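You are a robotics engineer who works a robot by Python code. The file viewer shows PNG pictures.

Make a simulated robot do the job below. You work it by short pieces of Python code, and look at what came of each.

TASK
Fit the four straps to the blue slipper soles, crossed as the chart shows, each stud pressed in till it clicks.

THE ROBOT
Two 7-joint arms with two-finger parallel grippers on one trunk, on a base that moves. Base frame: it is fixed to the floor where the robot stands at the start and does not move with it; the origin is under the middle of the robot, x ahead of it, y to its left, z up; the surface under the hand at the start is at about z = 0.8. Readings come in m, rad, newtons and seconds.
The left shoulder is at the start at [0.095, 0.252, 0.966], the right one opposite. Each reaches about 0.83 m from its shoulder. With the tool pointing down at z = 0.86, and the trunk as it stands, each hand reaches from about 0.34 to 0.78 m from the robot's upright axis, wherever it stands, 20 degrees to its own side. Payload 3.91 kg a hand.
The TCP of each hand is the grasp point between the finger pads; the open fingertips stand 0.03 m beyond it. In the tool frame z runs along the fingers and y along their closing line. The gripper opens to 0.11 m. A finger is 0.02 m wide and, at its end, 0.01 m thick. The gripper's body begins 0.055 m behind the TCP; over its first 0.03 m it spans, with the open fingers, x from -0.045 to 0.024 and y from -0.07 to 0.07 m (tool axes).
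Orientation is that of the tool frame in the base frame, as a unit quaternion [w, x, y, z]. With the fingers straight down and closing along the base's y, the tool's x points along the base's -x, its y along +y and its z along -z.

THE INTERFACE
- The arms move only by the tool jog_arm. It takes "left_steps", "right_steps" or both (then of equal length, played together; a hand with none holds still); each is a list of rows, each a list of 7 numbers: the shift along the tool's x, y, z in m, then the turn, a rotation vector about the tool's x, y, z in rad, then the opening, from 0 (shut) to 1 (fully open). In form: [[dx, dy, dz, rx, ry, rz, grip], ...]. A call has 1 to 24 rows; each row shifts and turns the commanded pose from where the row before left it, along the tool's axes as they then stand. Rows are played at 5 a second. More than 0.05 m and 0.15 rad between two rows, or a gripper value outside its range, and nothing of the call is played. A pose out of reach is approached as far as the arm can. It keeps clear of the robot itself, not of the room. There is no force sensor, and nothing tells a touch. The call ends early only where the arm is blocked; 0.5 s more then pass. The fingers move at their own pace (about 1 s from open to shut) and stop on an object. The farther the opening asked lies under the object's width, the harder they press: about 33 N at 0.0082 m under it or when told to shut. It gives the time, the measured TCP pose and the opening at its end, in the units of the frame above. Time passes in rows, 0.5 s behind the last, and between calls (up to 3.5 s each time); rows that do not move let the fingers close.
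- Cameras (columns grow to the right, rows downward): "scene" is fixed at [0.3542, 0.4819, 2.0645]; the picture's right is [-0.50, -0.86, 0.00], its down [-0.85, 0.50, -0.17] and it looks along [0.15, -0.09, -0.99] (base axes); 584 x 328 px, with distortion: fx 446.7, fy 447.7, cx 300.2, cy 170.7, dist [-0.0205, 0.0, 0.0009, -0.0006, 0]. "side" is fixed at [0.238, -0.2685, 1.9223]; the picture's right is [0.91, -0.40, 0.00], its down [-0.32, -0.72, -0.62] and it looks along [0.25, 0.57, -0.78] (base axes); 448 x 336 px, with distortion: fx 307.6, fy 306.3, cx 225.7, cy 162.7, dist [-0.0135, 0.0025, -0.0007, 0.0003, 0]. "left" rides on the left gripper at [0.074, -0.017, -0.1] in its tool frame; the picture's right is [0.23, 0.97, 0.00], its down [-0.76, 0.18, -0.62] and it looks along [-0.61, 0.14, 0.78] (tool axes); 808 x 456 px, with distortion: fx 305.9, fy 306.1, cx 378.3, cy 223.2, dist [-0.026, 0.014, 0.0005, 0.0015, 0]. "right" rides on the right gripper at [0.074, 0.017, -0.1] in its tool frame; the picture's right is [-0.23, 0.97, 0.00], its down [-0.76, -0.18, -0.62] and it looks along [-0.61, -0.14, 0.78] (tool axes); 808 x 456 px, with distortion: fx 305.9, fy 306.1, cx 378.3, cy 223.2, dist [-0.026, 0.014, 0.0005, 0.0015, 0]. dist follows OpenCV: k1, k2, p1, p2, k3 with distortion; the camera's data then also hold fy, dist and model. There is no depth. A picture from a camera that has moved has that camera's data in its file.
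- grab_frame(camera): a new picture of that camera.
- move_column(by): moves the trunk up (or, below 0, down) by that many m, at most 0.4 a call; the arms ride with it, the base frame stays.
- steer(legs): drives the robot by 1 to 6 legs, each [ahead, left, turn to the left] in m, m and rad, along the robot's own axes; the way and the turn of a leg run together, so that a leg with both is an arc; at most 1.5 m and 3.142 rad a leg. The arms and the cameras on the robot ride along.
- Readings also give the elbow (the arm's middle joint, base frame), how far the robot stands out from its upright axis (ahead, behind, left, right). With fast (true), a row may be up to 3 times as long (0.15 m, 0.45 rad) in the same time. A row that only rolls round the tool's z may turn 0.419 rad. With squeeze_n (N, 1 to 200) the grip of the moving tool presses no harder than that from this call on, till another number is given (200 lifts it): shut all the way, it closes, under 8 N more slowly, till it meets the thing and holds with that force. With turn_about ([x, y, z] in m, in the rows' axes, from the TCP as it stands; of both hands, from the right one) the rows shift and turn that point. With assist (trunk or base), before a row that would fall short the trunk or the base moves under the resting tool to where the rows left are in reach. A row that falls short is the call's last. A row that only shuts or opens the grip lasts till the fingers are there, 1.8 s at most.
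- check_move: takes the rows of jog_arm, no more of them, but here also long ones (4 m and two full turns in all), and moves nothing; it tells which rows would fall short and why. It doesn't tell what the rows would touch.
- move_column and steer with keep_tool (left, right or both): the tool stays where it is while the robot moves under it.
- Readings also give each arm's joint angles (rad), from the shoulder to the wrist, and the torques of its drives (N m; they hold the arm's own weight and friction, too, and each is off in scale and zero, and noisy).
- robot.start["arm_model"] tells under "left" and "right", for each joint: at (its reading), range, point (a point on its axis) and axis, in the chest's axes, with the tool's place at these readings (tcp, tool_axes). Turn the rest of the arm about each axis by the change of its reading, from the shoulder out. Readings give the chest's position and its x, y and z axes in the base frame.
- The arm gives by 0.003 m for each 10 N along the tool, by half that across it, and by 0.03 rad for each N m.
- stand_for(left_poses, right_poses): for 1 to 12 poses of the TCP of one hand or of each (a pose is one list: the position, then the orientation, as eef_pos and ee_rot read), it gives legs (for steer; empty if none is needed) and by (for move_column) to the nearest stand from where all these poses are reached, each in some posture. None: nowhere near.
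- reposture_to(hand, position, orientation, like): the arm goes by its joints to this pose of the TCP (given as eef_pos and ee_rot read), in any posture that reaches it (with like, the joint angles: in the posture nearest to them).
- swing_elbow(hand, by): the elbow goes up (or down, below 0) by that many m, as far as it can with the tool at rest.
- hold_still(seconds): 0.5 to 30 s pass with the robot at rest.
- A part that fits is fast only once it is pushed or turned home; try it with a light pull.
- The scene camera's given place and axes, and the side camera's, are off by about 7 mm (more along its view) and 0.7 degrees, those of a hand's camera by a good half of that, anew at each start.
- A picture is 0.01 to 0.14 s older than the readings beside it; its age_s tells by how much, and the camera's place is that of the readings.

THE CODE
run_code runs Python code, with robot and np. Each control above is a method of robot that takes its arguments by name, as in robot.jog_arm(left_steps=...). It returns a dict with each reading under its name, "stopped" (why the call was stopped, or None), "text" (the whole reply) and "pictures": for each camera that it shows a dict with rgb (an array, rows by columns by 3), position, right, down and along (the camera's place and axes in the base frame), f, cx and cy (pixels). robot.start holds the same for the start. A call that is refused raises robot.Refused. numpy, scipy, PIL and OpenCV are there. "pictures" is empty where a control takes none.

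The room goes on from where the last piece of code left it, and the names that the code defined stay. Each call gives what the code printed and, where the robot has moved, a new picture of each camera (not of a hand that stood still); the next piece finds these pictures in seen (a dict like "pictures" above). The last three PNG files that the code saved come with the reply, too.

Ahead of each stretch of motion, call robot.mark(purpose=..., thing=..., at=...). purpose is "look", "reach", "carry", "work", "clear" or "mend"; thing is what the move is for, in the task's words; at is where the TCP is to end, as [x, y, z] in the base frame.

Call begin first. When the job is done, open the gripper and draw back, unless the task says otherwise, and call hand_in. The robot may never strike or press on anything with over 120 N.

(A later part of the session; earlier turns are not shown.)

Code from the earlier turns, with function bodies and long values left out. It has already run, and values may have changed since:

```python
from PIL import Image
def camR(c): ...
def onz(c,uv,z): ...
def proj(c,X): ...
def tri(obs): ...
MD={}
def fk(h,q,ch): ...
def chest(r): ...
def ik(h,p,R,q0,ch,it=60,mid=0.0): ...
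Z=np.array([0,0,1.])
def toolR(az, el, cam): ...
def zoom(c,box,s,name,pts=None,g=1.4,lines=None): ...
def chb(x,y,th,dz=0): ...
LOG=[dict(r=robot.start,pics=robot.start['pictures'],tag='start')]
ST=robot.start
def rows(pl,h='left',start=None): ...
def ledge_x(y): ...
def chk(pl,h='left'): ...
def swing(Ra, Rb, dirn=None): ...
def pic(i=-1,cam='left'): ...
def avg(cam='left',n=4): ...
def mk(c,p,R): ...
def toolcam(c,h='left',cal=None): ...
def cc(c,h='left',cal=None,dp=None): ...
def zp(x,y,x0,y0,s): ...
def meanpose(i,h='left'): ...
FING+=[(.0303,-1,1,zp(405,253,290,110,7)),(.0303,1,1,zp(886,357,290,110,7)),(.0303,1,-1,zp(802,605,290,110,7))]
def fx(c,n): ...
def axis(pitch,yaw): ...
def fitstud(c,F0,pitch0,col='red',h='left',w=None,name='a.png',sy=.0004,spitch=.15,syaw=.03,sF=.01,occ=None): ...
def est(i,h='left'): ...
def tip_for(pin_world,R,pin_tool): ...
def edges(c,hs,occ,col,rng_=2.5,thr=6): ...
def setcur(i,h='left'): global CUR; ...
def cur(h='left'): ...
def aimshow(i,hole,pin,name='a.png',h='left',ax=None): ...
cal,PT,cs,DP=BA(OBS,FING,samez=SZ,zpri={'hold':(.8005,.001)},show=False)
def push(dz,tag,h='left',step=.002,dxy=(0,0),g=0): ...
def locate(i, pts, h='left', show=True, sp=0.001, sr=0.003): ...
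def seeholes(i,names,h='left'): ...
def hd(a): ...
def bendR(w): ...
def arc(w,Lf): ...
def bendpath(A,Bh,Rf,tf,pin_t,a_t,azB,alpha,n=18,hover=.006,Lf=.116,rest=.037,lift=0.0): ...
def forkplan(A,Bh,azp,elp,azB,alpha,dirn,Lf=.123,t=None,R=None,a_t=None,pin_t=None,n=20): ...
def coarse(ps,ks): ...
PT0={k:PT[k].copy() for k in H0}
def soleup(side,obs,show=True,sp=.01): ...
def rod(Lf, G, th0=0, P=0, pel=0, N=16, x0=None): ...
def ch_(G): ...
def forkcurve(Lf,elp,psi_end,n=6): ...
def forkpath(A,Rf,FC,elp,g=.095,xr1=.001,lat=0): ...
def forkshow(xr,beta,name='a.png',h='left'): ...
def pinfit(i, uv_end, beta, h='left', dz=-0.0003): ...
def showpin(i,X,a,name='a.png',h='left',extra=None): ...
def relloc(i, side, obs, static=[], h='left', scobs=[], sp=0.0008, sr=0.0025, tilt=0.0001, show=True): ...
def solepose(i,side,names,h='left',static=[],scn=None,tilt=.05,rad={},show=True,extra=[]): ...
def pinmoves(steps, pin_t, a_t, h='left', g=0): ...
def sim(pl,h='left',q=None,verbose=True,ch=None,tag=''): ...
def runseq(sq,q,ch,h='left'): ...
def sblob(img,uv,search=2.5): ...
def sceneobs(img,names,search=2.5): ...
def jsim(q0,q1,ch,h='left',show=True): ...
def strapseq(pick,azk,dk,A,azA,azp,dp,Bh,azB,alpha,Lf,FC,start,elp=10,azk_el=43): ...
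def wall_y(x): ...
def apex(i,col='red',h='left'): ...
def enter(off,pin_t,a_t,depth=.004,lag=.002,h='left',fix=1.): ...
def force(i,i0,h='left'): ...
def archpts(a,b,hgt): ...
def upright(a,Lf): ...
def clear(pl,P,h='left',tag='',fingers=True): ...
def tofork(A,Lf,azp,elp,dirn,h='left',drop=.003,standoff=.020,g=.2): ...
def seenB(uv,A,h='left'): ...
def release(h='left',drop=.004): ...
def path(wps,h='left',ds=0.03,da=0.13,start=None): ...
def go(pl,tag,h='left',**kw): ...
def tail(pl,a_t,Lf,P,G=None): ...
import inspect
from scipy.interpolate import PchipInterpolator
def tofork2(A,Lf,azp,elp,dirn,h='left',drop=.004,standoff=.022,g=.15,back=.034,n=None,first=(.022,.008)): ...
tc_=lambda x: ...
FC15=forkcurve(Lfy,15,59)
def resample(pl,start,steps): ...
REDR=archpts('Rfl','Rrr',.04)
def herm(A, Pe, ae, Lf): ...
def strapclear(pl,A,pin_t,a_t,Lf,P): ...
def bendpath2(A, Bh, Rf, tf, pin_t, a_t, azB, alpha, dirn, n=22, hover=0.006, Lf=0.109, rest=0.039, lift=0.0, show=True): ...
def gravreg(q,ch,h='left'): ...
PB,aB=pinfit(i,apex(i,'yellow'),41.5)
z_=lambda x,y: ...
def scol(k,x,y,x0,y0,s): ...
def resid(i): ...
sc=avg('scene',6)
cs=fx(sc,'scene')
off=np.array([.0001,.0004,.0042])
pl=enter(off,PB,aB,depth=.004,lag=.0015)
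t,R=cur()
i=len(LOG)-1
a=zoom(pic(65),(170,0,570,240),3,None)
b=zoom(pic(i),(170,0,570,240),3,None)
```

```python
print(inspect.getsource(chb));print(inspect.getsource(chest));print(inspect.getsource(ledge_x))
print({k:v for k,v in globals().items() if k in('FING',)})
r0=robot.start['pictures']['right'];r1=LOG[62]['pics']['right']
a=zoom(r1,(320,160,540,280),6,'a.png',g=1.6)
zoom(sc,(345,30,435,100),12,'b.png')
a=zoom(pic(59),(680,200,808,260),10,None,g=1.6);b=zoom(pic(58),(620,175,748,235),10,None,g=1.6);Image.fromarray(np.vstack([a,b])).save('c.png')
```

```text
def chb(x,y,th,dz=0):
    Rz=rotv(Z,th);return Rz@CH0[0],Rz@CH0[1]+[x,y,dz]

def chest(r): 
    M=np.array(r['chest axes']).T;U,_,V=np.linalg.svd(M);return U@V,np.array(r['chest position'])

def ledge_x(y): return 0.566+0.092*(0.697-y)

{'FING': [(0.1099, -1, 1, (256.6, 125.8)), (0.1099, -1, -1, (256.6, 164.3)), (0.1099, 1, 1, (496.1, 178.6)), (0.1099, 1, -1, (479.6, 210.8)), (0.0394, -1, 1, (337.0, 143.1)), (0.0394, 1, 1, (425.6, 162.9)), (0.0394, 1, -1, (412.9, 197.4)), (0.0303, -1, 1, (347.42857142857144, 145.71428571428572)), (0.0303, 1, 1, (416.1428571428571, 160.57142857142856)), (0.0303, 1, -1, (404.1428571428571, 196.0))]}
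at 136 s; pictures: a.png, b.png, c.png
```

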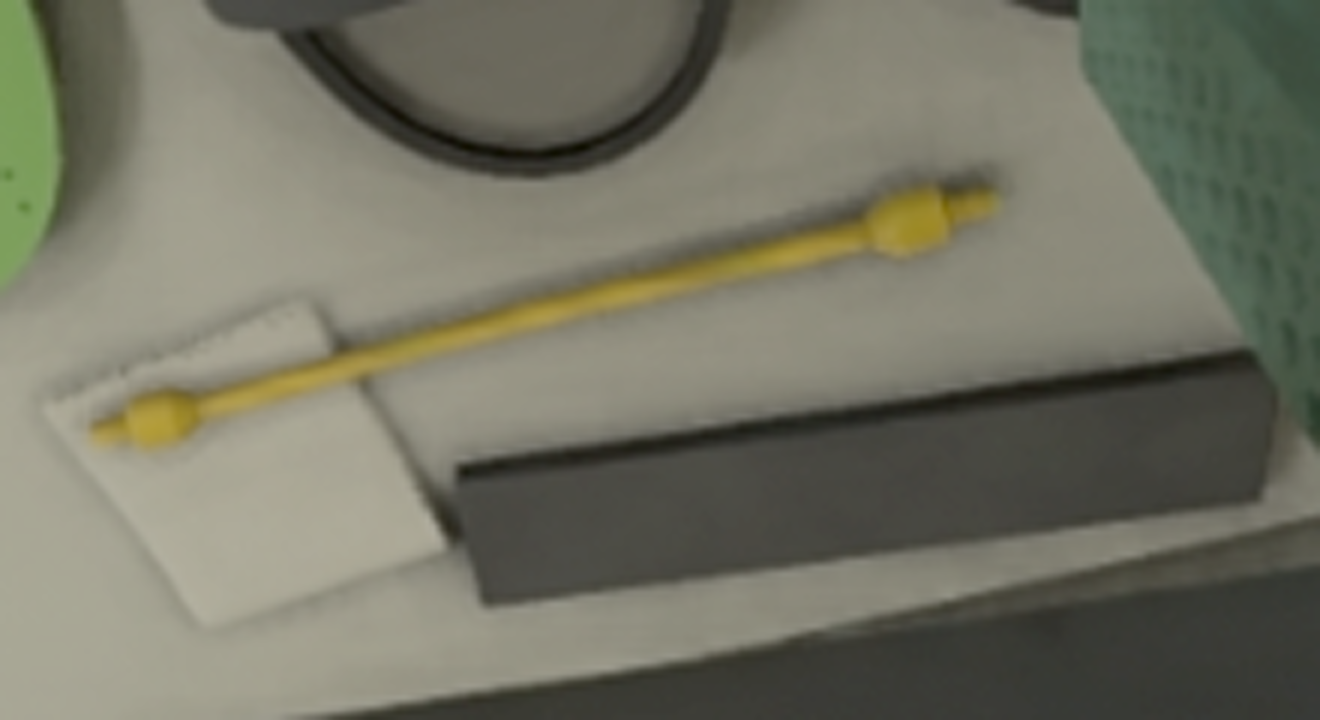

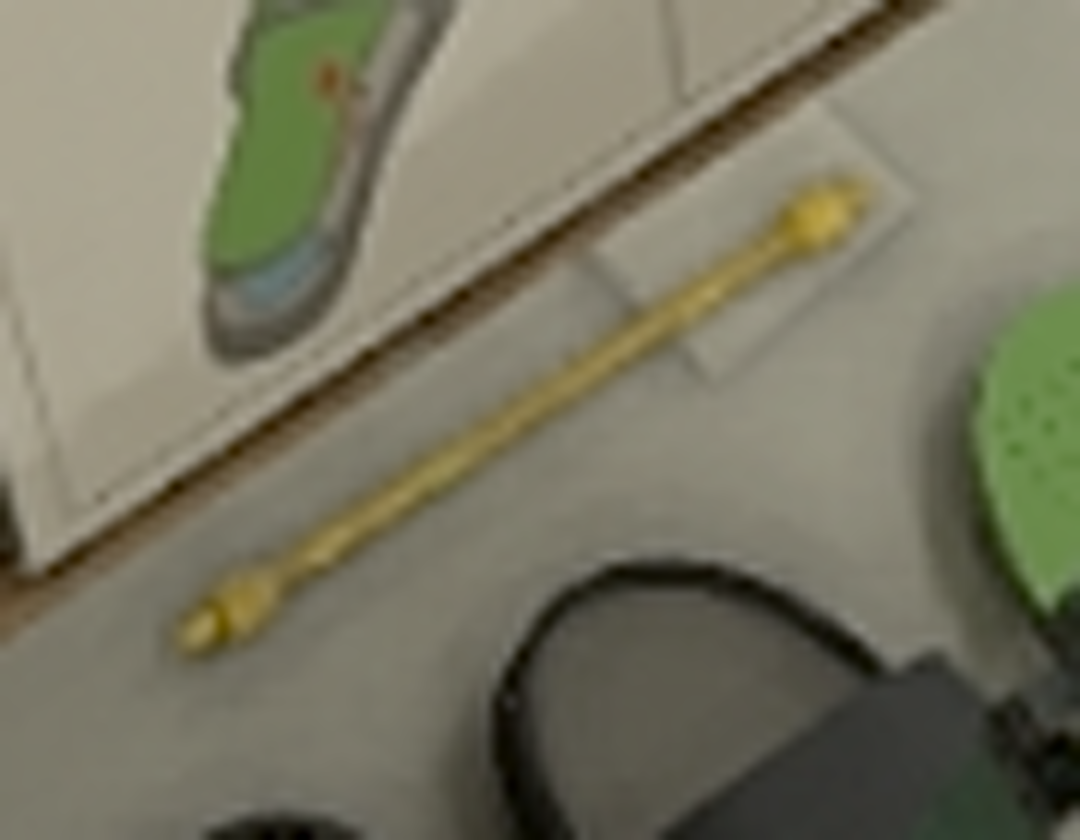

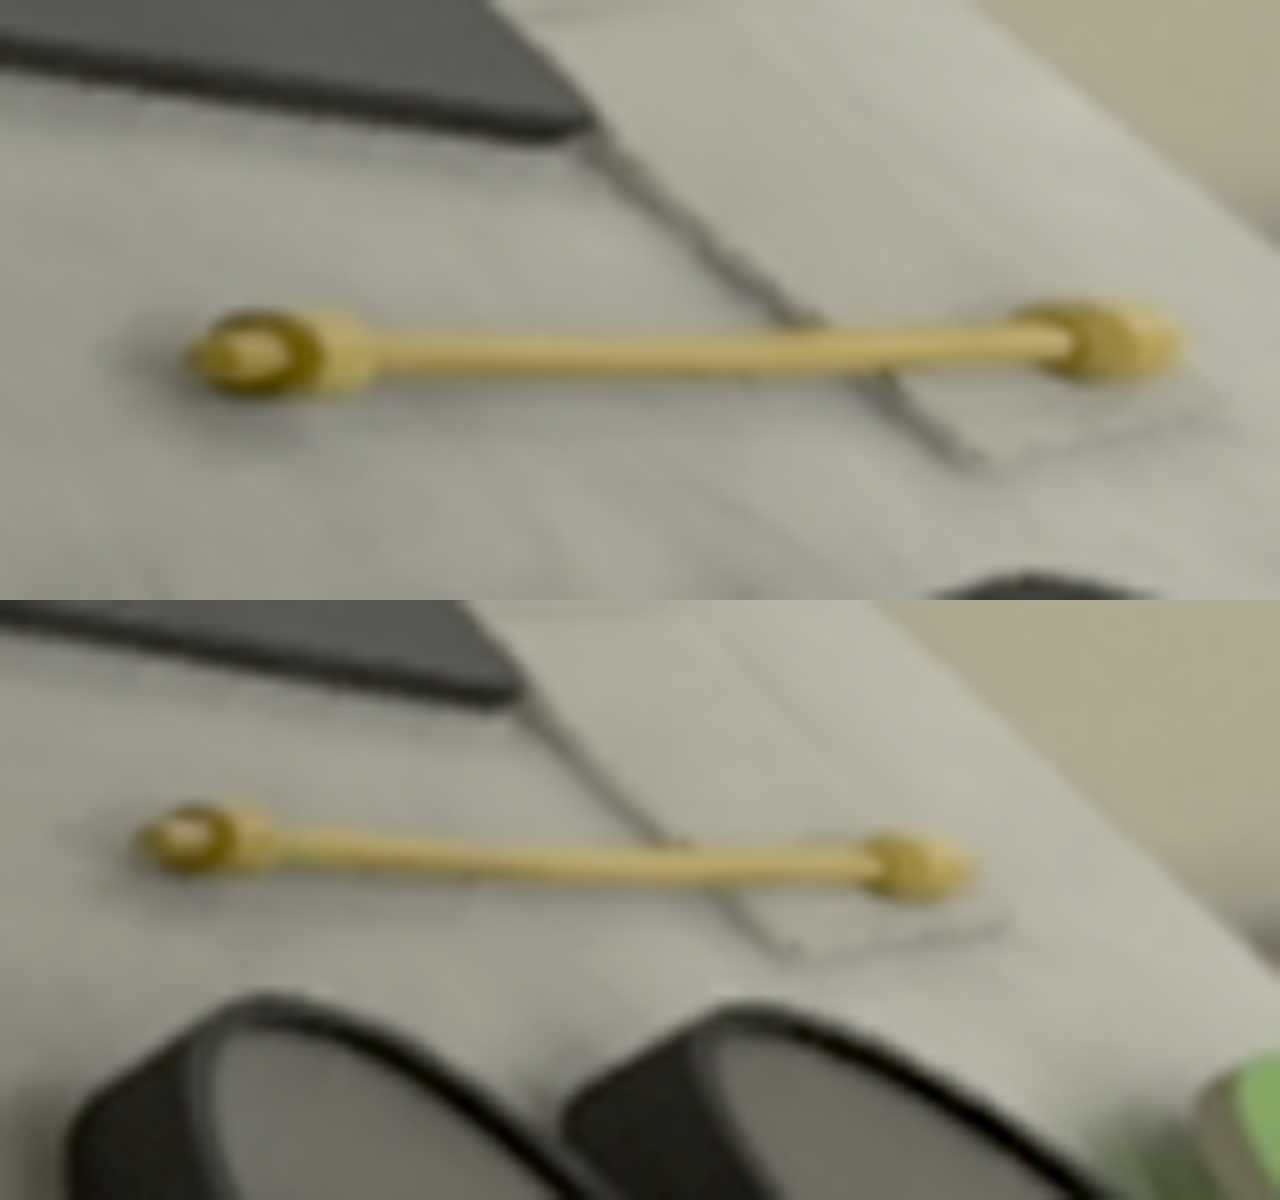

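```python
cR=cc(r1,'right');c59=cc(pic(59),'left',None,meanpose(59,'left'));c58=cc(pic(58),'left',None,meanpose(58,'left'))
S=lambda x,y:zp(x,y,345,30,12);Rz_=lambda x,y:zp(x,y,320,160,6)
print('left tip',onz(cs,S(188,638),.807),onz(cR,Rz_(995,201),.807),onz(c59,zp(212,357,680,200,10),.807),onz(c58,zp(155,842-600,620,175,10),.807))
print('left face',onz(cs,S(216,621),.807),onz(cR,Rz_(945,211),.807),onz(c59,zp(262,355,680,200,10),.807),onz(c58,zp(196,840-600,620,175,10),.807))
print('right tip',onz(cs,S(866,188),.809),onz(cR,Rz_(94,434),.809))
print('right collar',onz(cs,S(822,217),.809),onz(cR,Rz_(155,420),.809),onz(c59,zp(1105,343,680,200,10),.809))
print('tri left tip',tri([(cs,S(188,638)),(c59,zp(212,357,680,200,10)),(c58,zp(155,842-600,620,175,10))]))
for nm,uv in dict(bar1=(457,465),bar2=(1250,352),bar3=(1262,497),bar4=(484,606),pad1=(305,298),pad2=(45,405),pad3=(205,625),pad4=(452,548)).items(): print(nm,onz(cR,Rz_(*uv),.8))
print('toe',onz(cR,Rz_(525,175),.825),onz(cs,S(640,562),.825),onz(cs,S(280,822),.825))
zoom(sc,(330,30,510,190),6,'a.png')
zoom(r1,(160,0,720,330),2.5,'b.png',g=1.8)
```

```text
left tip [0.681  0.0714 0.807 ] [0.6825 0.0737 0.807 ] [0.6798 0.0699 0.807 ] [0.6789 0.0684 0.807 ]
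left face [0.6814 0.063  0.807 ] [0.6826 0.0626 0.807 ] [0.681  0.0592 0.807 ] [0.6807 0.0576 0.807 ]
right tip [ 0.6989 -0.1404  0.809 ] [ 0.6976 -0.1428  0.809 ]
right collar [ 0.6977 -0.1264  0.809 ] [ 0.6969 -0.127   0.809 ] [ 0.6956 -0.1275  0.809 ]
tri left tip (array([0.6794, 0.0709, 0.8078]), [np.float64(0.0015746767585197582), np.float64(0.0002712352387534926), np.float64(0.0016545538617475093)])
bar1 [ 0.7366 -0.0598  0.8   ]
bar2 [0.7472 0.1353 0.8   ]
bar3 [0.7979 0.1414 0.8   ]
bar4 [ 0.7884 -0.0629  0.8   ]
pad1 [ 0.6765 -0.0842  0.8   ]
pad2 [ 0.6928 -0.155   0.8   ]
pad3 [ 0.7772 -0.1387  0.8   ]
pad4 [ 0.7649 -0.067   0.8   ]
toe [ 0.6392 -0.0267  0.825 ] [ 0.6384 -0.0306  0.825 ] [0.6248 0.0819 0.825 ]
at 136 s; pictures: a.png, b.png
```

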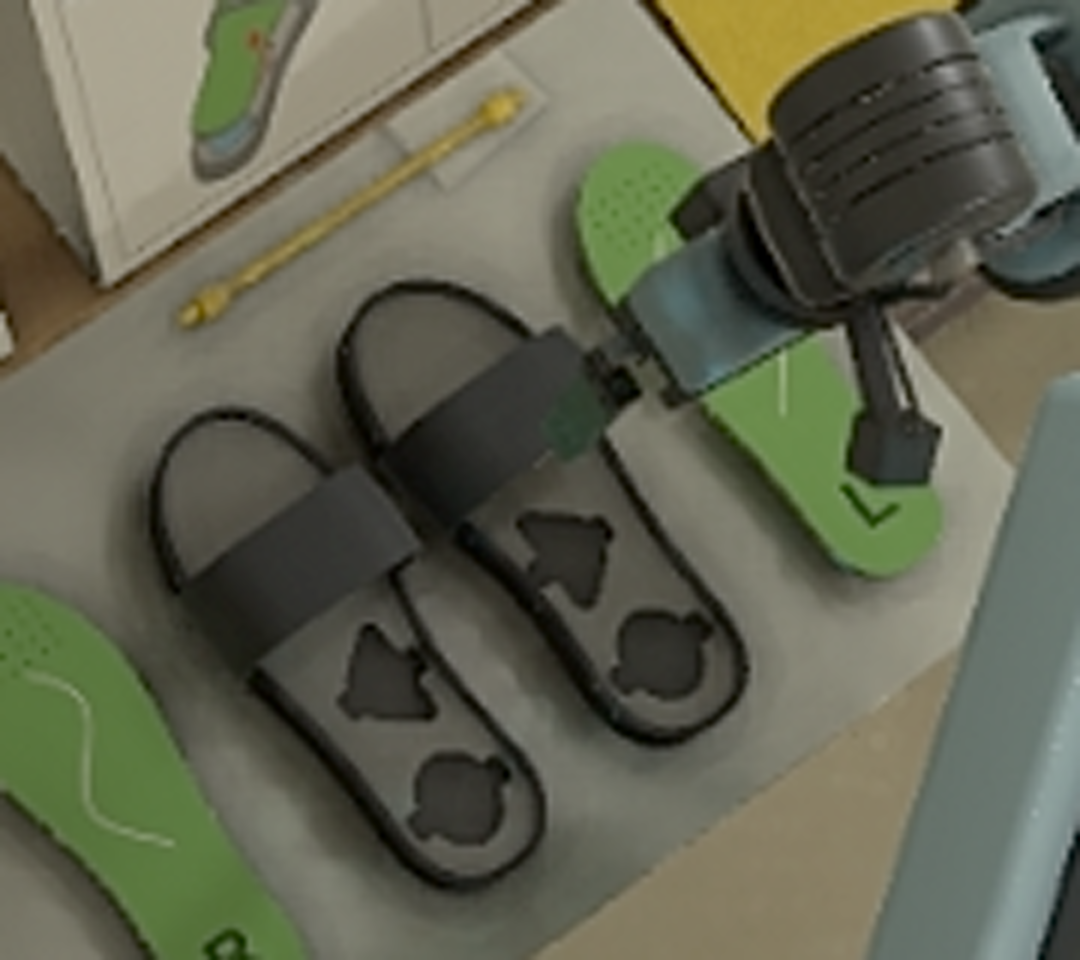

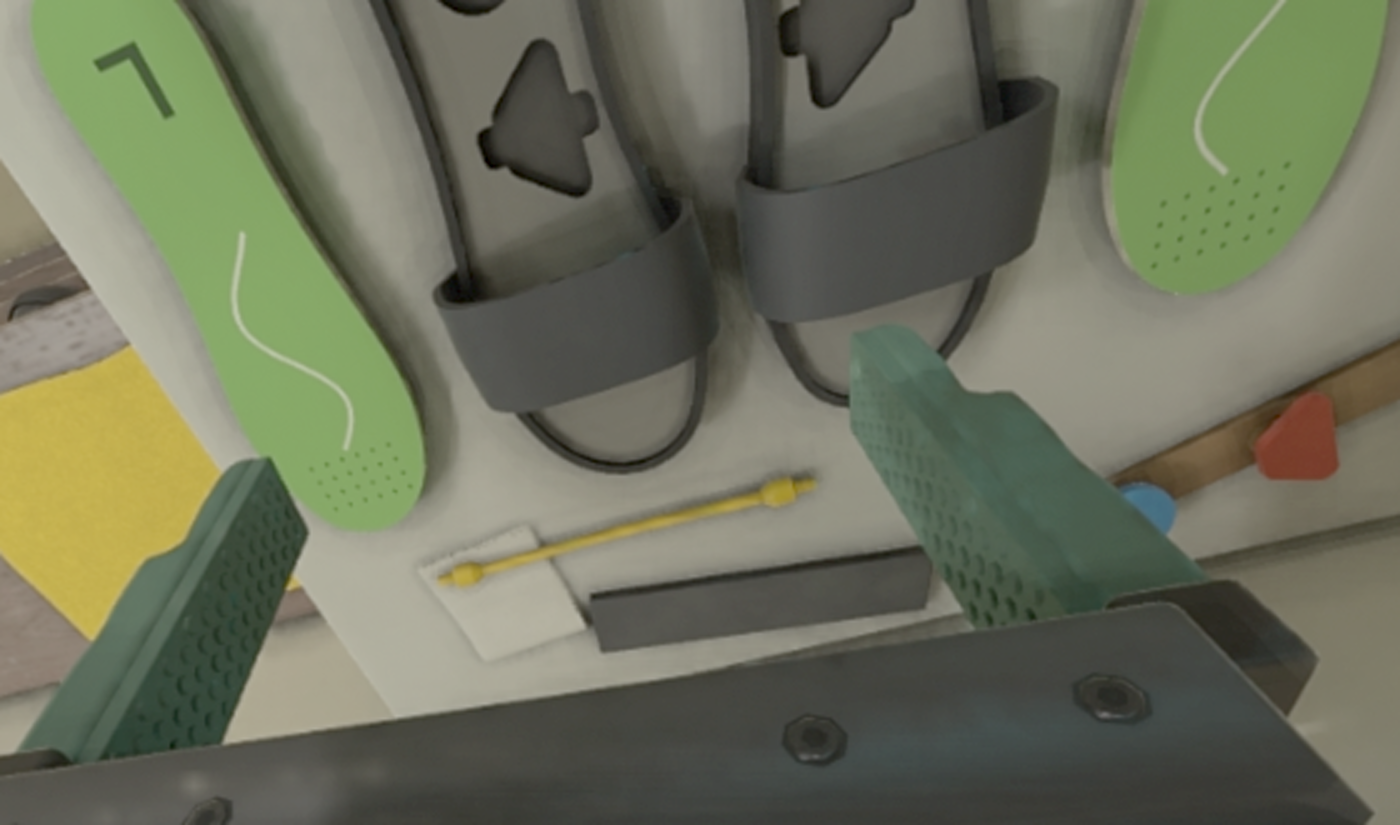

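```python
Y2tip=np.array([.681,.072,.807]);Y2az=94.6;pick=Y2tip-.029*hd(Y2az)+[0,0,.001]
qR=np.array(ST['right_joint angles'])
print(MD['right']['rg'].T)
for (bx,by,bt) in((0,-.033,.143),(0,0,.42),(0,.02,.35)):
    ch=chb(bx,by,bt);p,R,ps,_=fk('right',qR,ch);start=(p+.03*R[:,2],R)
    print('== base',bx,by,bt,'hand',np.round(p,3))
    for nm,A_,B_,dp in(('Rrl->Rfr',PT['Rrl'],PT['Rfr'],(1,-1)),('Rfr->Rrl',PT['Rfr'],PT['Rrl'],(-1,1))):
        print('--',nm)
        sq=strapseq(pick,Y2az+180,None,A_,240,236,dp,B_,236,3,.16,FC15,start,elp=15)
        runseq(sq,qR,ch,'right')
```

```text
[[-1.1519 -0.4014 -2.5656  0.0349 -2.8623 -2.0071 -3.002 ]
 [ 2.9671  2.5656  2.5656  2.5133  2.8623  2.0071  3.002 ]]
== base 0 -0.033 0.143 hand [ 0.497 -0.035  1.056]
-- Rrl->Rfr
twist [11, 16, -12, -4] offsets [ 0.0083  0.0122 -0.0076] [-0.0078  0.0057  0.0254] roll 3.09
pick n 16 err 0.0000 margin 0.13 (j6) ledge -0.011 wall 0.703 bodyz 0.833 camz 0.947 armz 0.885 q [ 2.13  0.37 -1.39  1.04 -1.06  1.13 -0.99] el [ 0.46 -0.32  0.94]
A n 31 err 0.1134 margin 0.02 (j2) ledge 0.072 wall 0.284 bodyz 0.858 camz 0.857 armz 0.898 q [ 2.68 -0.38 -2.12  1.24 -0.49  0.13  2.98] el [ 0.38 -0.08  1.08]
fork n 34 err 0.2394 margin 0.02 (j2) ledge 0.125 wall 0.229 bodyz 0.888 camz 0.866 armz 0.883 q [ 2.18 -0.38 -1.28  0.92 -2.83  0.87  1.12] el [ 0.4  -0.08  0.96]
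bend n 22 err 0.2318 margin 0.02 (j2) ledge 0.097 wall 0.234 bodyz 0.884 camz 0.877 armz 0.857 q [ 2.76 -0.38 -2.22  1.14 -0.4   0.28  2.98] el [ 0.37 -0.09  1.1 ]
B n 3 err 0.0820 margin 0.02 (j2) ledge 0.151 wall 0.337 bodyz 0.880 camz 0.860 armz 0.925 q [ 2.9  -0.38 -2.27  1.27 -0.21  0.22  2.98] el [ 0.35 -0.09  1.14]
-- Rfr->Rrl
twist [-11, -17, 7, -4] offsets [ 0.0083  0.0122 -0.0076] [ 0.0078 -0.0057  0.0254] roll -3.09
pick n 16 err 0.0000 margin 0.13 (j6) ledge -0.011 wall 0.703 bodyz 0.833 camz 0.947 armz 0.885 q [ 2.13  0.37 -1.39  1.04 -1.06  1.13 -0.99] el [ 0.46 -0.32  0.94]
A n 25 err 0.0641 margin 0.02 (j2) ledge 0.048 wall 0.344 bodyz 0.858 camz 0.857 armz 0.898 q [ 2.24 -0.38 -1.51  0.96 -2.02  0.99 -2.46] el [ 0.4  -0.08  0.97]
fork n 34 err 0.1355 margin 0.02 (j2) ledge 0.114 wall 0.288 bodyz 0.888 camz 0.867 armz 0.903 q [ 2.27 -0.38 -1.48  0.81 -2.46  0.63  0.97] el [ 0.4  -0.08  0.98]
bend n 22 err 0.2162 margin 0.02 (j2) ledge 0.116 wall 0.237 bodyz 0.884 camz 0.879 armz 0.929 q [ 2.29 -0.38 -1.47  1.02 -2.13  1.09 -2.08] el [ 0.4  -0.08  0.99]
B n 3 err 0.1687 margin 0.02 (j2) ledge 0.168 wall 0.278 bodyz 0.880 camz 0.860 armz 0.922 q [ 2.32 -0.38 -1.44  1.11 -2.15  1.19 -2.06] el [ 0.4  -0.08  1.  ]
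== base 0 0 0.42 hand [0.479 0.134 1.056]
-- Rrl->Rfr
twist [11, 16, -12, -4] offsets [ 0.0083  0.0122 -0.0076] [-0.0078  0.0057  0.0254] roll 3.09
pick n 18 err 0.0000 margin 0.13 (j6) ledge -0.010 wall 0.549 bodyz 0.833 camz 0.947 armz 0.885 q [ 2.08  0.98 -1.37  1.49 -1.06  1.05 -0.88] el [ 0.49 -0.34  0.94]
A n 31 err 0.0964 margin 0.02 (j2) ledge 0.072 wall 0.284 bodyz 0.858 camz 0.857 armz 0.708 q [ 1.41 -0.38 -0.6   1.54 -2.84  1.45  2.98] el [0.34 0.03 0.76]
fork n 34 err 0.0849 margin 0.02 (j2) ledge 0.132 wall 0.229 bodyz 0.888 camz 0.866 armz 0.711 q [ 2.44 -0.29 -1.7   1.14 -2.6   0.86  1.45] el [0.42 0.05 1.03]
bend n 22 err 0.0723 margin 0.02 (j2) ledge 0.140 wall 0.234 bodyz 0.884 camz 0.877 armz 0.743 q [ 1.55 -0.38 -0.43  1.46 -2.84  1.63  2.98] el [0.37 0.04 0.8 ]
B n 3 err 0.0732 margin 0.02 (j2) ledge 0.143 wall 0.337 bodyz 0.880 camz 0.860 armz 0.727 q [ 1.49 -0.38 -0.4   1.61 -2.84  1.71  2.98] el [0.36 0.03 0.78]
-- Rfr->Rrl
twist [-11, -17, 7, -4] offsets [ 0.0083  0.0122 -0.0076] [ 0.0078 -0.0057  0.0254] roll -3.09
pick n 18 err 0.0000 margin 0.13 (j6) ledge -0.010 wall 0.549 bodyz 0.833 camz 0.947 armz 0.885 q [ 2.08  0.98 -1.37  1.49 -1.06  1.05 -0.88] el [ 0.49 -0.34  0.94]
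A n 25 err 0.0000 margin 0.45 (j2) ledge 0.048 wall 0.344 bodyz 0.858 camz 0.857 armz 0.895 q [ 2.36  0.05 -1.65  1.5  -2.07  1.02 -2.12] el [ 0.49 -0.04  1.01]
fork n 34 err 0.0000 margin 0.11 (j5) ledge 0.138 wall 0.288 bodyz 0.888 camz 0.867 armz 0.876 q [ 2.22 -0.07 -1.41  1.28 -2.71  0.88  1.14] el [ 0.47 -0.01  0.97]
bend n 22 err 0.0000 margin 0.11 (j2) ledge 0.156 wall 0.237 bodyz 0.884 camz 0.879 armz 0.932 q [ 2.51 -0.19 -1.74  1.37 -1.94  1.01 -1.91] el [0.44 0.02 1.05]
B n 3 err 0.0000 margin 0.18 (j2) ledge 0.150 wall 0.278 bodyz 0.880 camz 0.860 armz 0.940 q [ 2.51 -0.16 -1.68  1.49 -1.99  1.13 -1.88] el [0.44 0.01 1.06]
== base 0 0.02 0.35 hand [0.487 0.12  1.056]
-- Rrl->Rfr
twist [11, 16, -12, -4] offsets [ 0.0083  0.0122 -0.0076] [-0.0078  0.0057  0.0254] roll 3.09
pick n 18 err 0.0000 margin 0.13 (j6) ledge -0.014 wall 0.564 bodyz 0.833 camz 0.947 armz 0.884 q [ 2.08  0.89 -1.37  1.42 -1.05  1.08 -0.92] el [ 0.47 -0.33  0.94]
A n 31 err 0.0983 margin 0.02 (j2) ledge 0.072 wall 0.284 bodyz 0.858 camz 0.857 armz 0.700 q [ 1.38 -0.38 -0.66  1.59 -2.84  1.43  2.98] el [0.33 0.02 0.75]
fork n 34 err 0.0855 margin 0.02 (j2) ledge 0.139 wall 0.229 bodyz 0.888 camz 0.866 armz 0.703 q [ 2.44 -0.32 -1.68  1.16 -2.6   0.84  1.44] el [0.41 0.04 1.03]
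bend n 22 err 0.0700 margin 0.02 (j2) ledge 0.147 wall 0.234 bodyz 0.884 camz 0.877 armz 0.735 q [ 1.52 -0.38 -0.5   1.51 -2.84  1.61  2.98] el [0.36 0.03 0.79]
B n 3 err 0.0709 margin 0.02 (j2) ledge 0.154 wall 0.337 bodyz 0.880 camz 0.860 armz 0.720 q [ 1.46 -0.38 -0.47  1.64 -2.84  1.69  2.98] el [0.35 0.03 0.78]
-- Rfr->Rrl
twist [-11, -17, 7, -4] offsets [ 0.0083  0.0122 -0.0076] [ 0.0078 -0.0057  0.0254] roll -3.09
pick n 18 err 0.0000 margin 0.13 (j6) ledge -0.014 wall 0.564 bodyz 0.833 camz 0.947 armz 0.884 q [ 2.08  0.89 -1.37  1.42 -1.05  1.08 -0.92] el [ 0.47 -0.33  0.94]
A n 25 err 0.0000 margin 0.41 (j2) ledge 0.048 wall 0.344 bodyz 0.858 camz 0.857 armz 0.894 q [ 2.36  0.01 -1.65  1.5  -2.05  1.01 -2.15] el [ 0.48 -0.05  1.01]
fork n 34 err 0.0000 margin 0.12 (j5) ledge 0.145 wall 0.288 bodyz 0.888 camz 0.867 armz 0.871 q [ 2.21 -0.12 -1.39  1.28 -2.71  0.86  1.1 ] el [ 0.46 -0.01  0.96]
bend n 22 err 0.0000 margin 0.08 (j2) ledge 0.156 wall 0.237 bodyz 0.884 camz 0.879 armz 0.929 q [ 2.51 -0.22 -1.72  1.39 -1.93  1.   -1.93] el [0.43 0.02 1.05]
B n 3 err 0.0000 margin 0.15 (j2) ledge 0.156 wall 0.278 bodyz 0.880 camz 0.860 armz 0.940 q [ 2.51 -0.19 -1.67  1.5  -1.99  1.12 -1.9 ] el [0.43 0.01 1.05]
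at 136 s; pictures: none, as the robot has not moved
```

```python
def segd(a,b,c,d):
    s=np.linspace(0,1,25)[:,None];return np.linalg.norm((a+s*(b-a))[:,None]-(c+s*(d-c))[None],axis=2).min()
def handle(pl,q=None,ch=None):
    q=np.array(ST['left_joint angles']) if q is None else q;ch=chest(ST) if ch is None else ch;out=[]
    for t,R,g in pl:
        q,e,ps=ik('left',t-.03*R[:,2],R,q,ch,12,.05);L=(np.array([0,.652,.985]),np.array([.135,.665,.985]))
        out.append(min(segd(ps[3],ps[4],*L),segd(ps[4],ps[5],*L))-.05)
    return np.round(out,3)
t,R=cur();pl0=release(drop=.005)
Rp=toolR(160,48,'down');tp=np.array([.30,.515,.99]);f,_=swing(R,Rp)
P=PchipInterpolator([0,.2,.5,1],[pl0[1][0],pl0[1][0]+[-.018,.008,.012],pl0[1][0]+[-.055,.004,.07],tp])
ss=np.array([.1,.2,.3,.42,.55,.68,.8,.9,.97,1])
pl=pl0[:2]+[(P(s),f(np.clip((s-.15)/.85,0,1)),np.interp(s,[0,.42,.9],[.17,.17,1])) for s in ss]
print(np.round([np.linalg.norm(r[:3]) for r in rows(pl)],3))
YELL=archpts('Lfl','Lrr',.062);REDL=archpts('Lfr','Lrl',.04)
q=sim(pl);print(handle(pl));clear(pl,REDL,tag='red');clear(pl[4:],YELL,tag='yellow');chk(pl)
for k in np.linspace(0,1,5):
    ch=chb(.0036*(1-k),-.033*(1-k),.143+.277*k);q=sim(pl[-1:],q=q,ch=ch);print(handle(pl[-1:],q,ch))
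```

```text
[0.005 0.    0.011 0.013 0.019 0.031 0.031 0.03  0.028 0.024 0.017 0.007]
 n 12 err 0.0000 margin 0.38 (j2) ledge 0.245 wall 0.027 bodyz 0.882 camz 0.864 armz 0.944 q [ 1.77  2.18 -0.75  2.    2.36 -1.2  -0.52] el [-0.12  0.49  1.06]
[0.014 0.014 0.013 0.016 0.026 0.043 0.063 0.079 0.095 0.107 0.115 0.116]
red clear {'body': (0.048, 1), 'top': (0.054, 1), 'cam': (0.12, 0), 'wrist': (0.107, 1), 'finger': (0.015, 1)}
yellow clear {'body': (0.087, 0), 'top': (0.085, 0), 'cam': (0.169, 0), 'wrist': (0.145, 0), 'finger': (0.02, 0)}
every row is in reach
 n 1 err 0.0000 margin 0.40 (j2) ledge 0.351 wall 0.078 bodyz 1.037 camz 1.019 armz 2.000 q [ 1.79  2.17 -0.77  2.    2.34 -1.2  -0.52] el [-0.12  0.49  1.06]
[0.111]
 n 1 err 0.0000 margin 0.49 (j4) ledge 0.351 wall 0.078 bodyz 1.037 camz 1.019 armz 2.000 q [ 1.72  2.05 -0.66  2.02  2.29 -1.19 -0.44] el [-0.13  0.52  1.05]
[0.101]
 n 1 err 0.0000 margin 0.49 (j4) ledge 0.351 wall 0.075 bodyz 1.037 camz 1.019 armz 2.000 q [ 1.61  1.91 -0.5   2.03  2.21 -1.2  -0.34] el [-0.13  0.54  1.04]
[0.086]
 n 1 err 0.0000 margin 0.49 (j4) ledge 0.351 wall 0.046 bodyz 1.037 camz 1.019 armz 2.000 q [ 1.43  1.69 -0.22  2.03  2.07 -1.31 -0.21] el [-0.11  0.57  1.01]
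[0.052]
 n 1 err 0.0000 margin 0.42 (j6) ledge 0.351 wall 0.023 bodyz 1.037 camz 1.019 armz 2.000 q [ 1.66  1.31 -0.26  2.02  1.85 -1.58 -0.05] el [-0.06  0.6   0.94]
[-0.003]
at 136 s; pictures: scene, side
```

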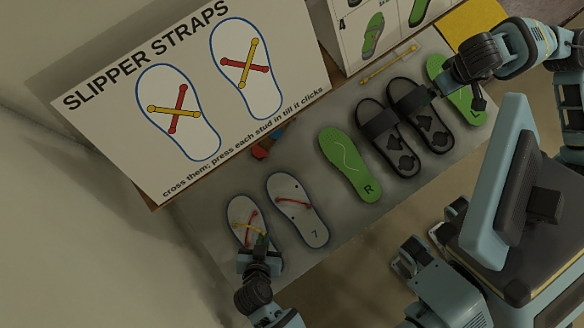

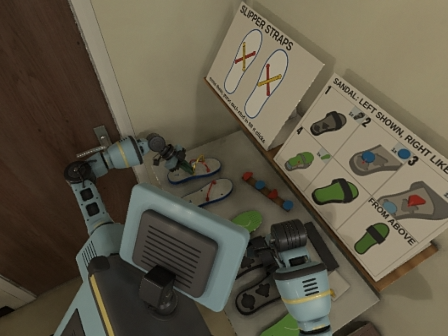

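```python
t,R=cur();pl0=release(drop=.005)
tp=np.array([.40,.405,1.0])
P=PchipInterpolator([0,.2,.5,1],[pl0[1][0],pl0[1][0]+[-.018,.008,.012],pl0[1][0]+[-.036,-.012,.075],tp])
ss=np.array([.1,.2,.3,.42,.54,.66,.78,.88,.96,1])
pl=pl0[:2]+[(P(s),R,np.interp(s,[0,.42,.96],[.17,.17,1])) for s in ss]
print(np.round([np.linalg.norm(r[:3]) for r in rows(pl)],3))
q=sim(pl);print(handle(pl));clear(pl,REDL,tag='red');clear(pl[4:],YELL,tag='yellow');clear(pl,REDR,tag='redR');chk(pl)
for k in np.linspace(0,1,4):
    ch=chb(.0036*(1-k),-.033*(1-k),.143+.287*k);p_,R_,ps,_=fk('left',q,ch);print(np.round(p_+.03*R_[:,2],3),'elbow',np.round(ps[3],3),'wrist',np.round(ps[5],3),'cam',np.round(p_+R_@[.074,-.017,-.1],3))
c_=mk(pic(66),p_+R_@toolcam(pic(66),'left')['position'],R_@camR(toolcam(pic(66),'left')));print(proj(c_,[PT['Rfr'],PT['Rrl']]))
```

```text
[0.005 0.    0.012 0.012 0.018 0.031 0.029 0.03  0.036 0.034 0.03  0.016]
 n 12 err 0.0000 margin 0.49 (j4) ledge 0.240 wall 0.025 bodyz 0.882 camz 0.864 armz 0.944 q [ 1.17  1.67  0.1   2.02  2.1  -1.35 -0.2 ] el [0.02 0.56 1.01]
[0.014 0.014 0.013 0.015 0.023 0.038 0.048 0.057 0.06  0.055 0.044 0.046]
red clear {'body': (0.048, 1), 'top': (0.054, 1), 'cam': (0.12, 0), 'wrist': (0.107, 1), 'finger': (0.015, 1)}
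yellow clear {'body': (0.083, 0), 'top': (0.083, 0), 'cam': (0.165, 0), 'wrist': (0.142, 0), 'finger': (0.016, 0)}
redR clear {'body': (0.138, 0), 'top': (0.135, 0), 'cam': (0.232, 1), 'wrist': (0.199, 1), 'finger': (0.089, 1)}
every row is in reach
[0.399 0.402 1.005] elbow [0.023 0.559 1.013] wrist [0.279 0.485 1.169] cam [0.273 0.469 1.053]
[0.355 0.449 1.005] elbow [-0.035  0.569  1.013] wrist [0.227 0.52  1.169] cam [0.223 0.503 1.053]
[0.307 0.491 1.005] elbow [-0.093  0.573  1.013] wrist [0.173 0.55  1.169] cam [0.17  0.533 1.053]
[0.256 0.529 1.005] elbow [-0.149  0.573  1.013] wrist [0.117 0.575 1.169] cam [0.116 0.558 1.053]
[[330.7077 104.6883]
 [354.6976  71.8163]]
at 136 s; pictures: scene, side
```

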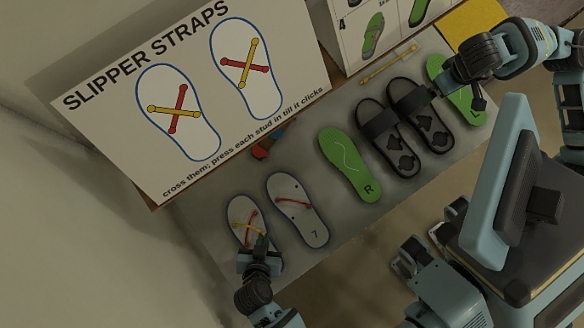

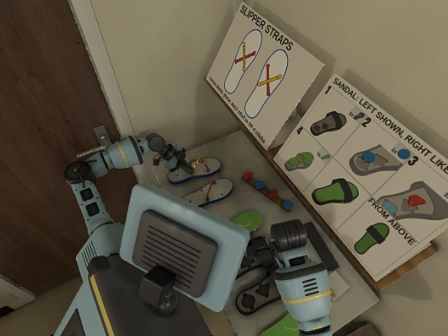

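```python
robot.mark(purpose='clear',thing='finished left slipper',at=tc_(pl[-1]))
go(pl,'park');i=len(LOG)-1;LOG[i]['pics']['left']=avg('left',4);print(resid(i))
sc=avg('scene',6);cs=fx(sc,'scene');uu=proj(cs,[PT[k] for k in PT0])
zoom(sc,(uu[:,0].min()-40,uu[:,1].min()-40,uu[:,0].max()+40,uu[:,1].max()+40),6,'a.png',pts=uu)
```

```text
67 park tip [0.4006 0.4035 0.9995] err mm [ 0.6 -1.5 -0.5] rot [ 0.004  0.005 -0.005] open 0.1095 q [1.157, 1.801, 0.012, 2.019, 2.197, -1.239, -0.281] elbow [0.0088, 0.5532, 1.0427]
[ 0.4 -0.5 -0.3  0.3  0.  -0.1  0. ]
at 139 s; pictures: scene, left, side, a.png
```

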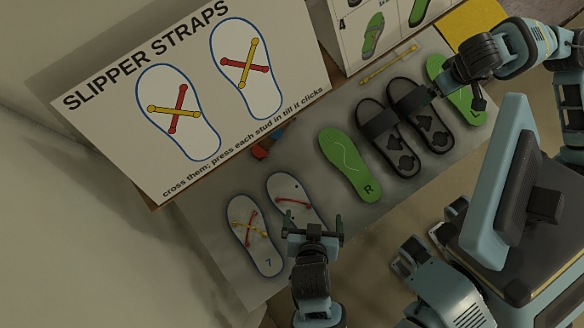

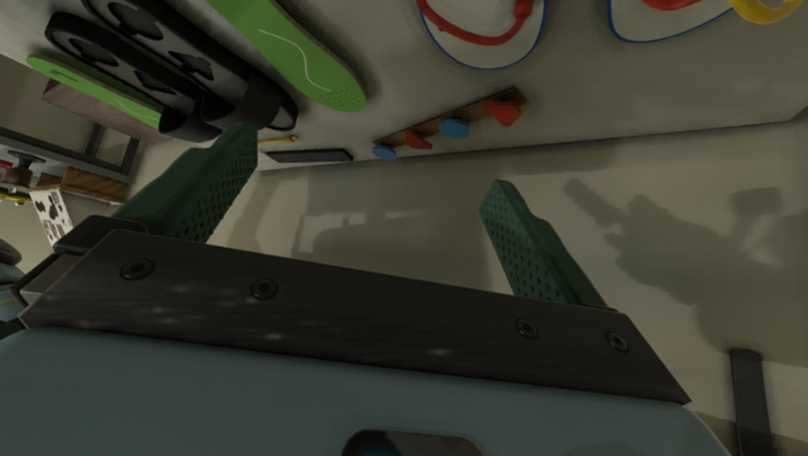

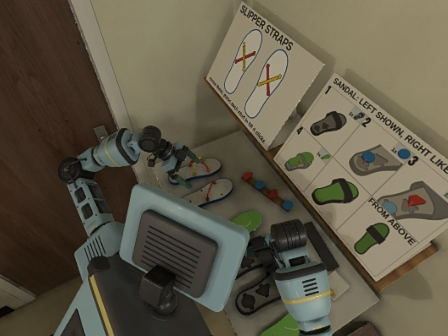

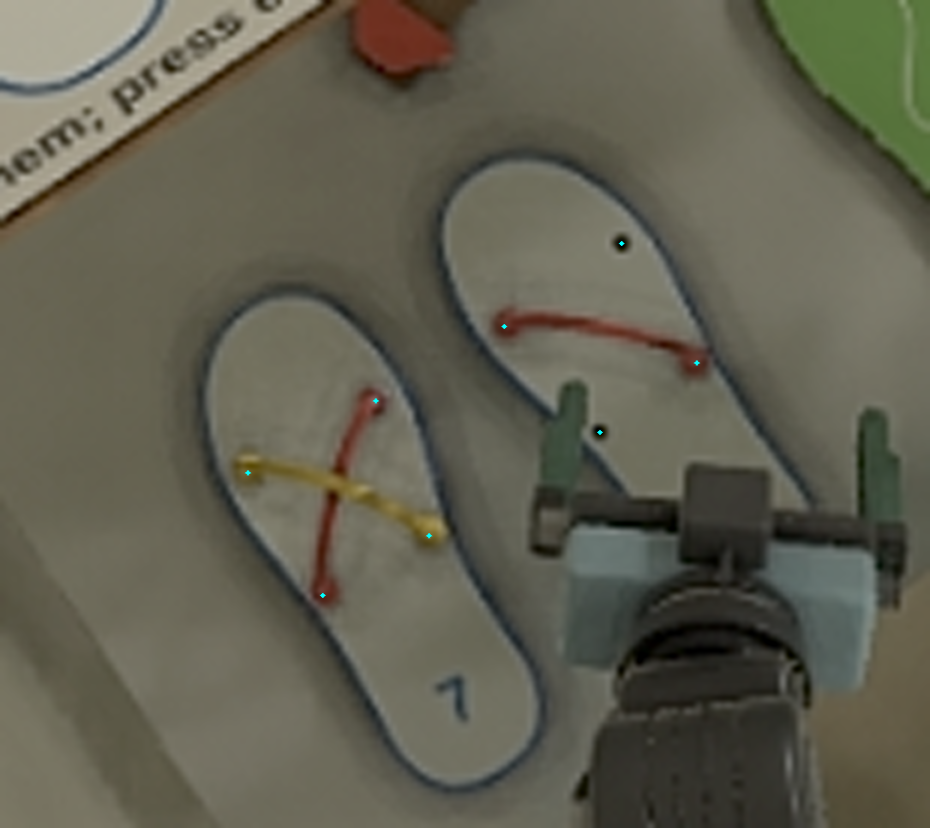

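```python
rr=avg('right',8);LOG[67]['pics']['right']=rr
tcR=toolcam(rr,'right');w=.1097
pts=proj(tcR,[[sx*.01,sy*(w/2+.0005),.03] for sy in(-1,1) for sx in(1,-1)]);print(pts)
a=zoom(rr,(245,170,305,230),13,None,pts=pts,g=2.0);b=zoom(rr,(480,120,540,180),13,None,pts=pts,g=2.0)
ll=pic(67);tcL=toolcam(ll,'left');pl_=proj(tcL,[[sx*.01,sy*(w/2+.0005),.03] for sy in(-1,1) for sx in(1,-1)]);print(pl_)
c_=zoom(ll,(460,165,520,225),13,None,pts=np.vstack([pl_,[f[3] for f in FING[:4]]]),g=2.0);d_=zoom(ll,(220,115,280,175),13,None,pts=np.vstack([pl_,[f[3] for f in FING[:4]]]),g=2.0)
Image.fromarray(np.vstack([np.hstack([a,b]),np.hstack([c_,d_])])).save('a.png')
```

```text
[[265.4436 184.102 ]
 [282.1731 215.4898]
 [495.3584 135.2011]
 [495.2409 173.9221]]
[[257.7512 124.56  ]
 [257.8742 165.3331]
 [494.7737 177.1559]
 [477.0861 210.1001]]
at 139 s; pictures: a.png
```

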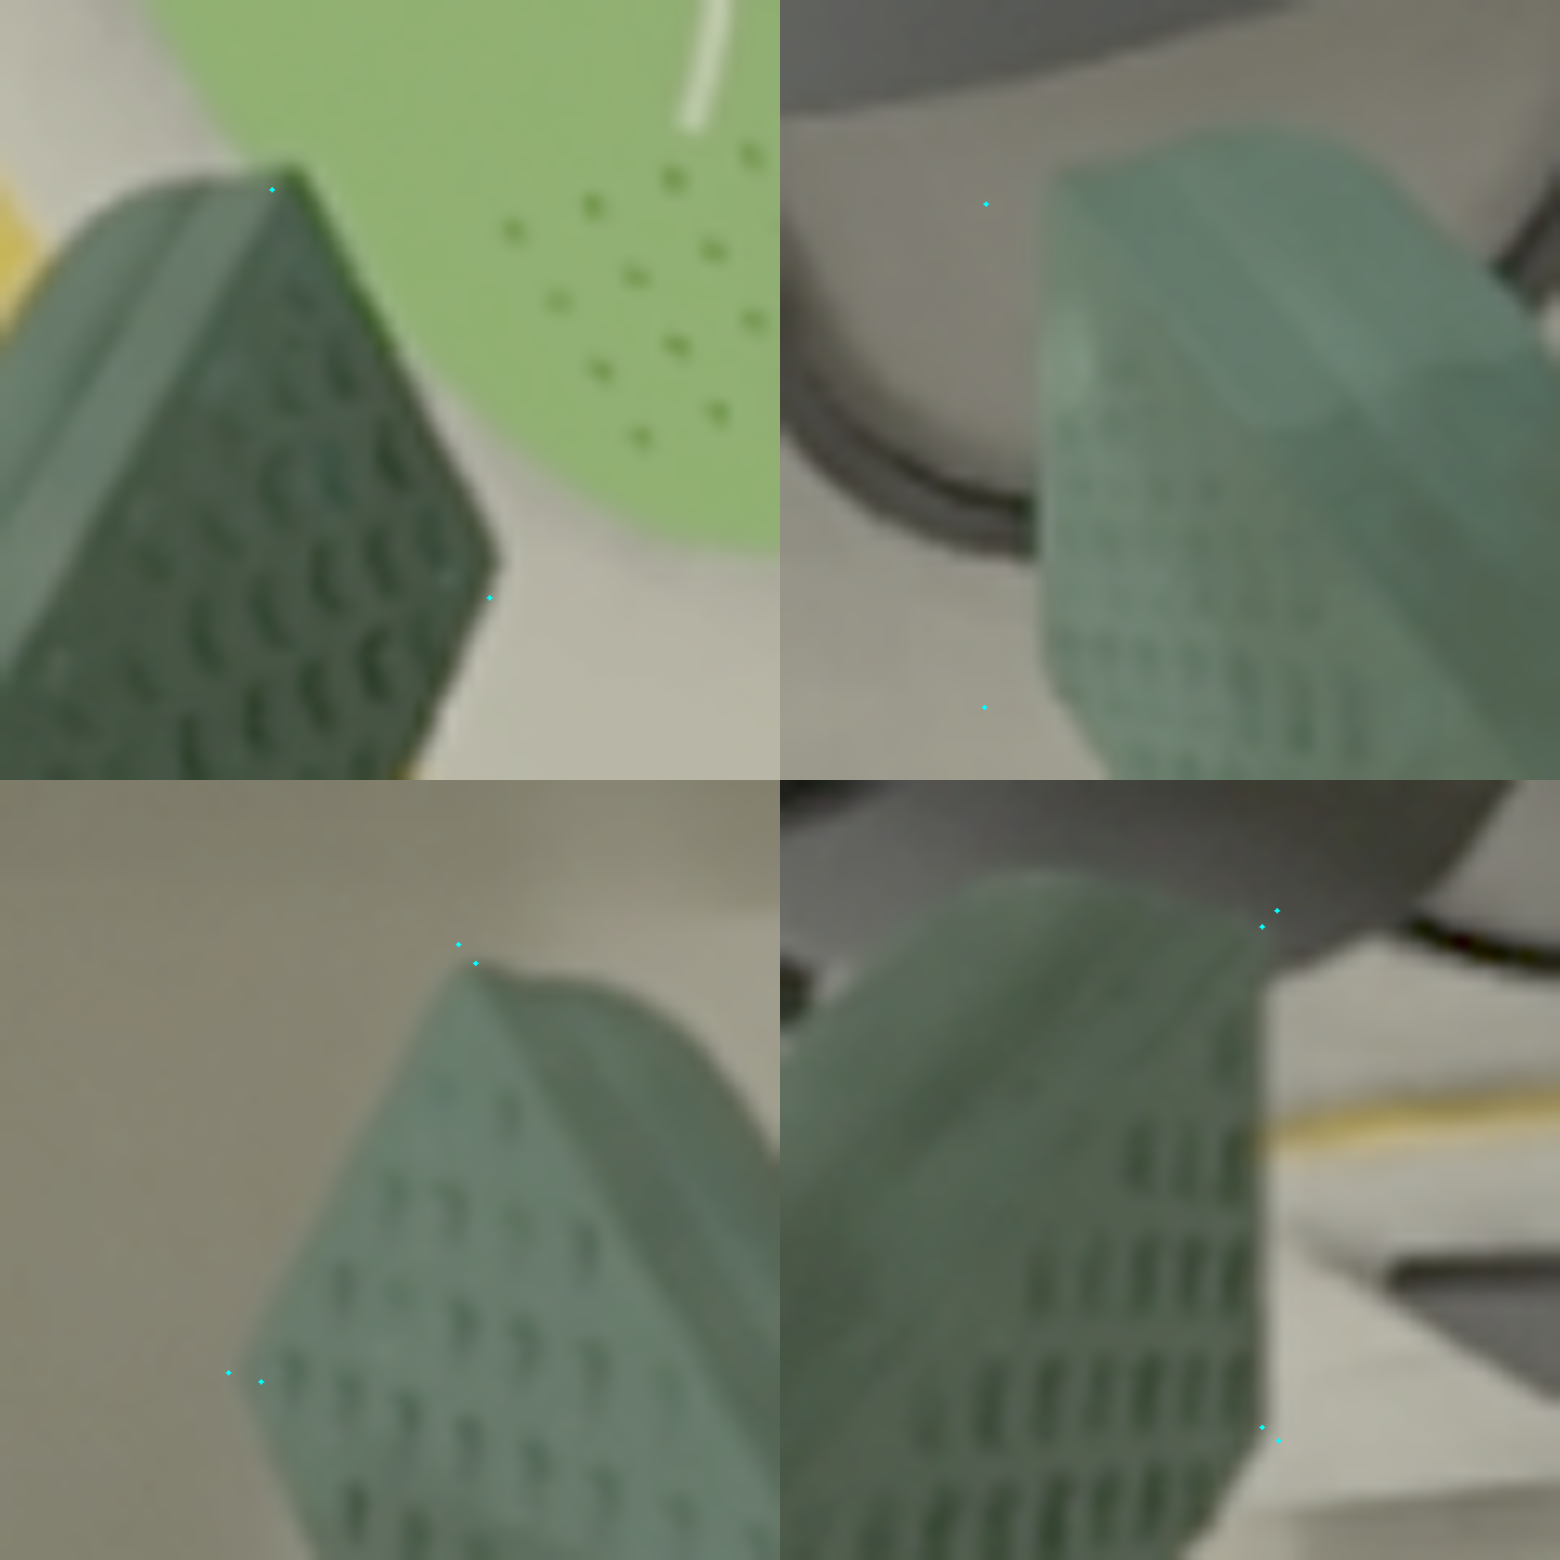

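```python
LS=[(137,269),(263,288),(526,328),(617,341)];RS=[(160,339),(242,328),(486,295),(604,279)]
ll=avg('left',8)
def tile(c,u): 
    a=zoom(c,(u[0]-20,u[1]-16,u[0]+20,u[1]+16),10,None,g=2.4);return a
Image.fromarray(np.vstack([np.hstack([tile(ll,u) for u in LS]),np.hstack([tile(rr,u) for u in RS[::-1]])])).save('a.png')
```

```text
at 139 s; pictures: a.png
```

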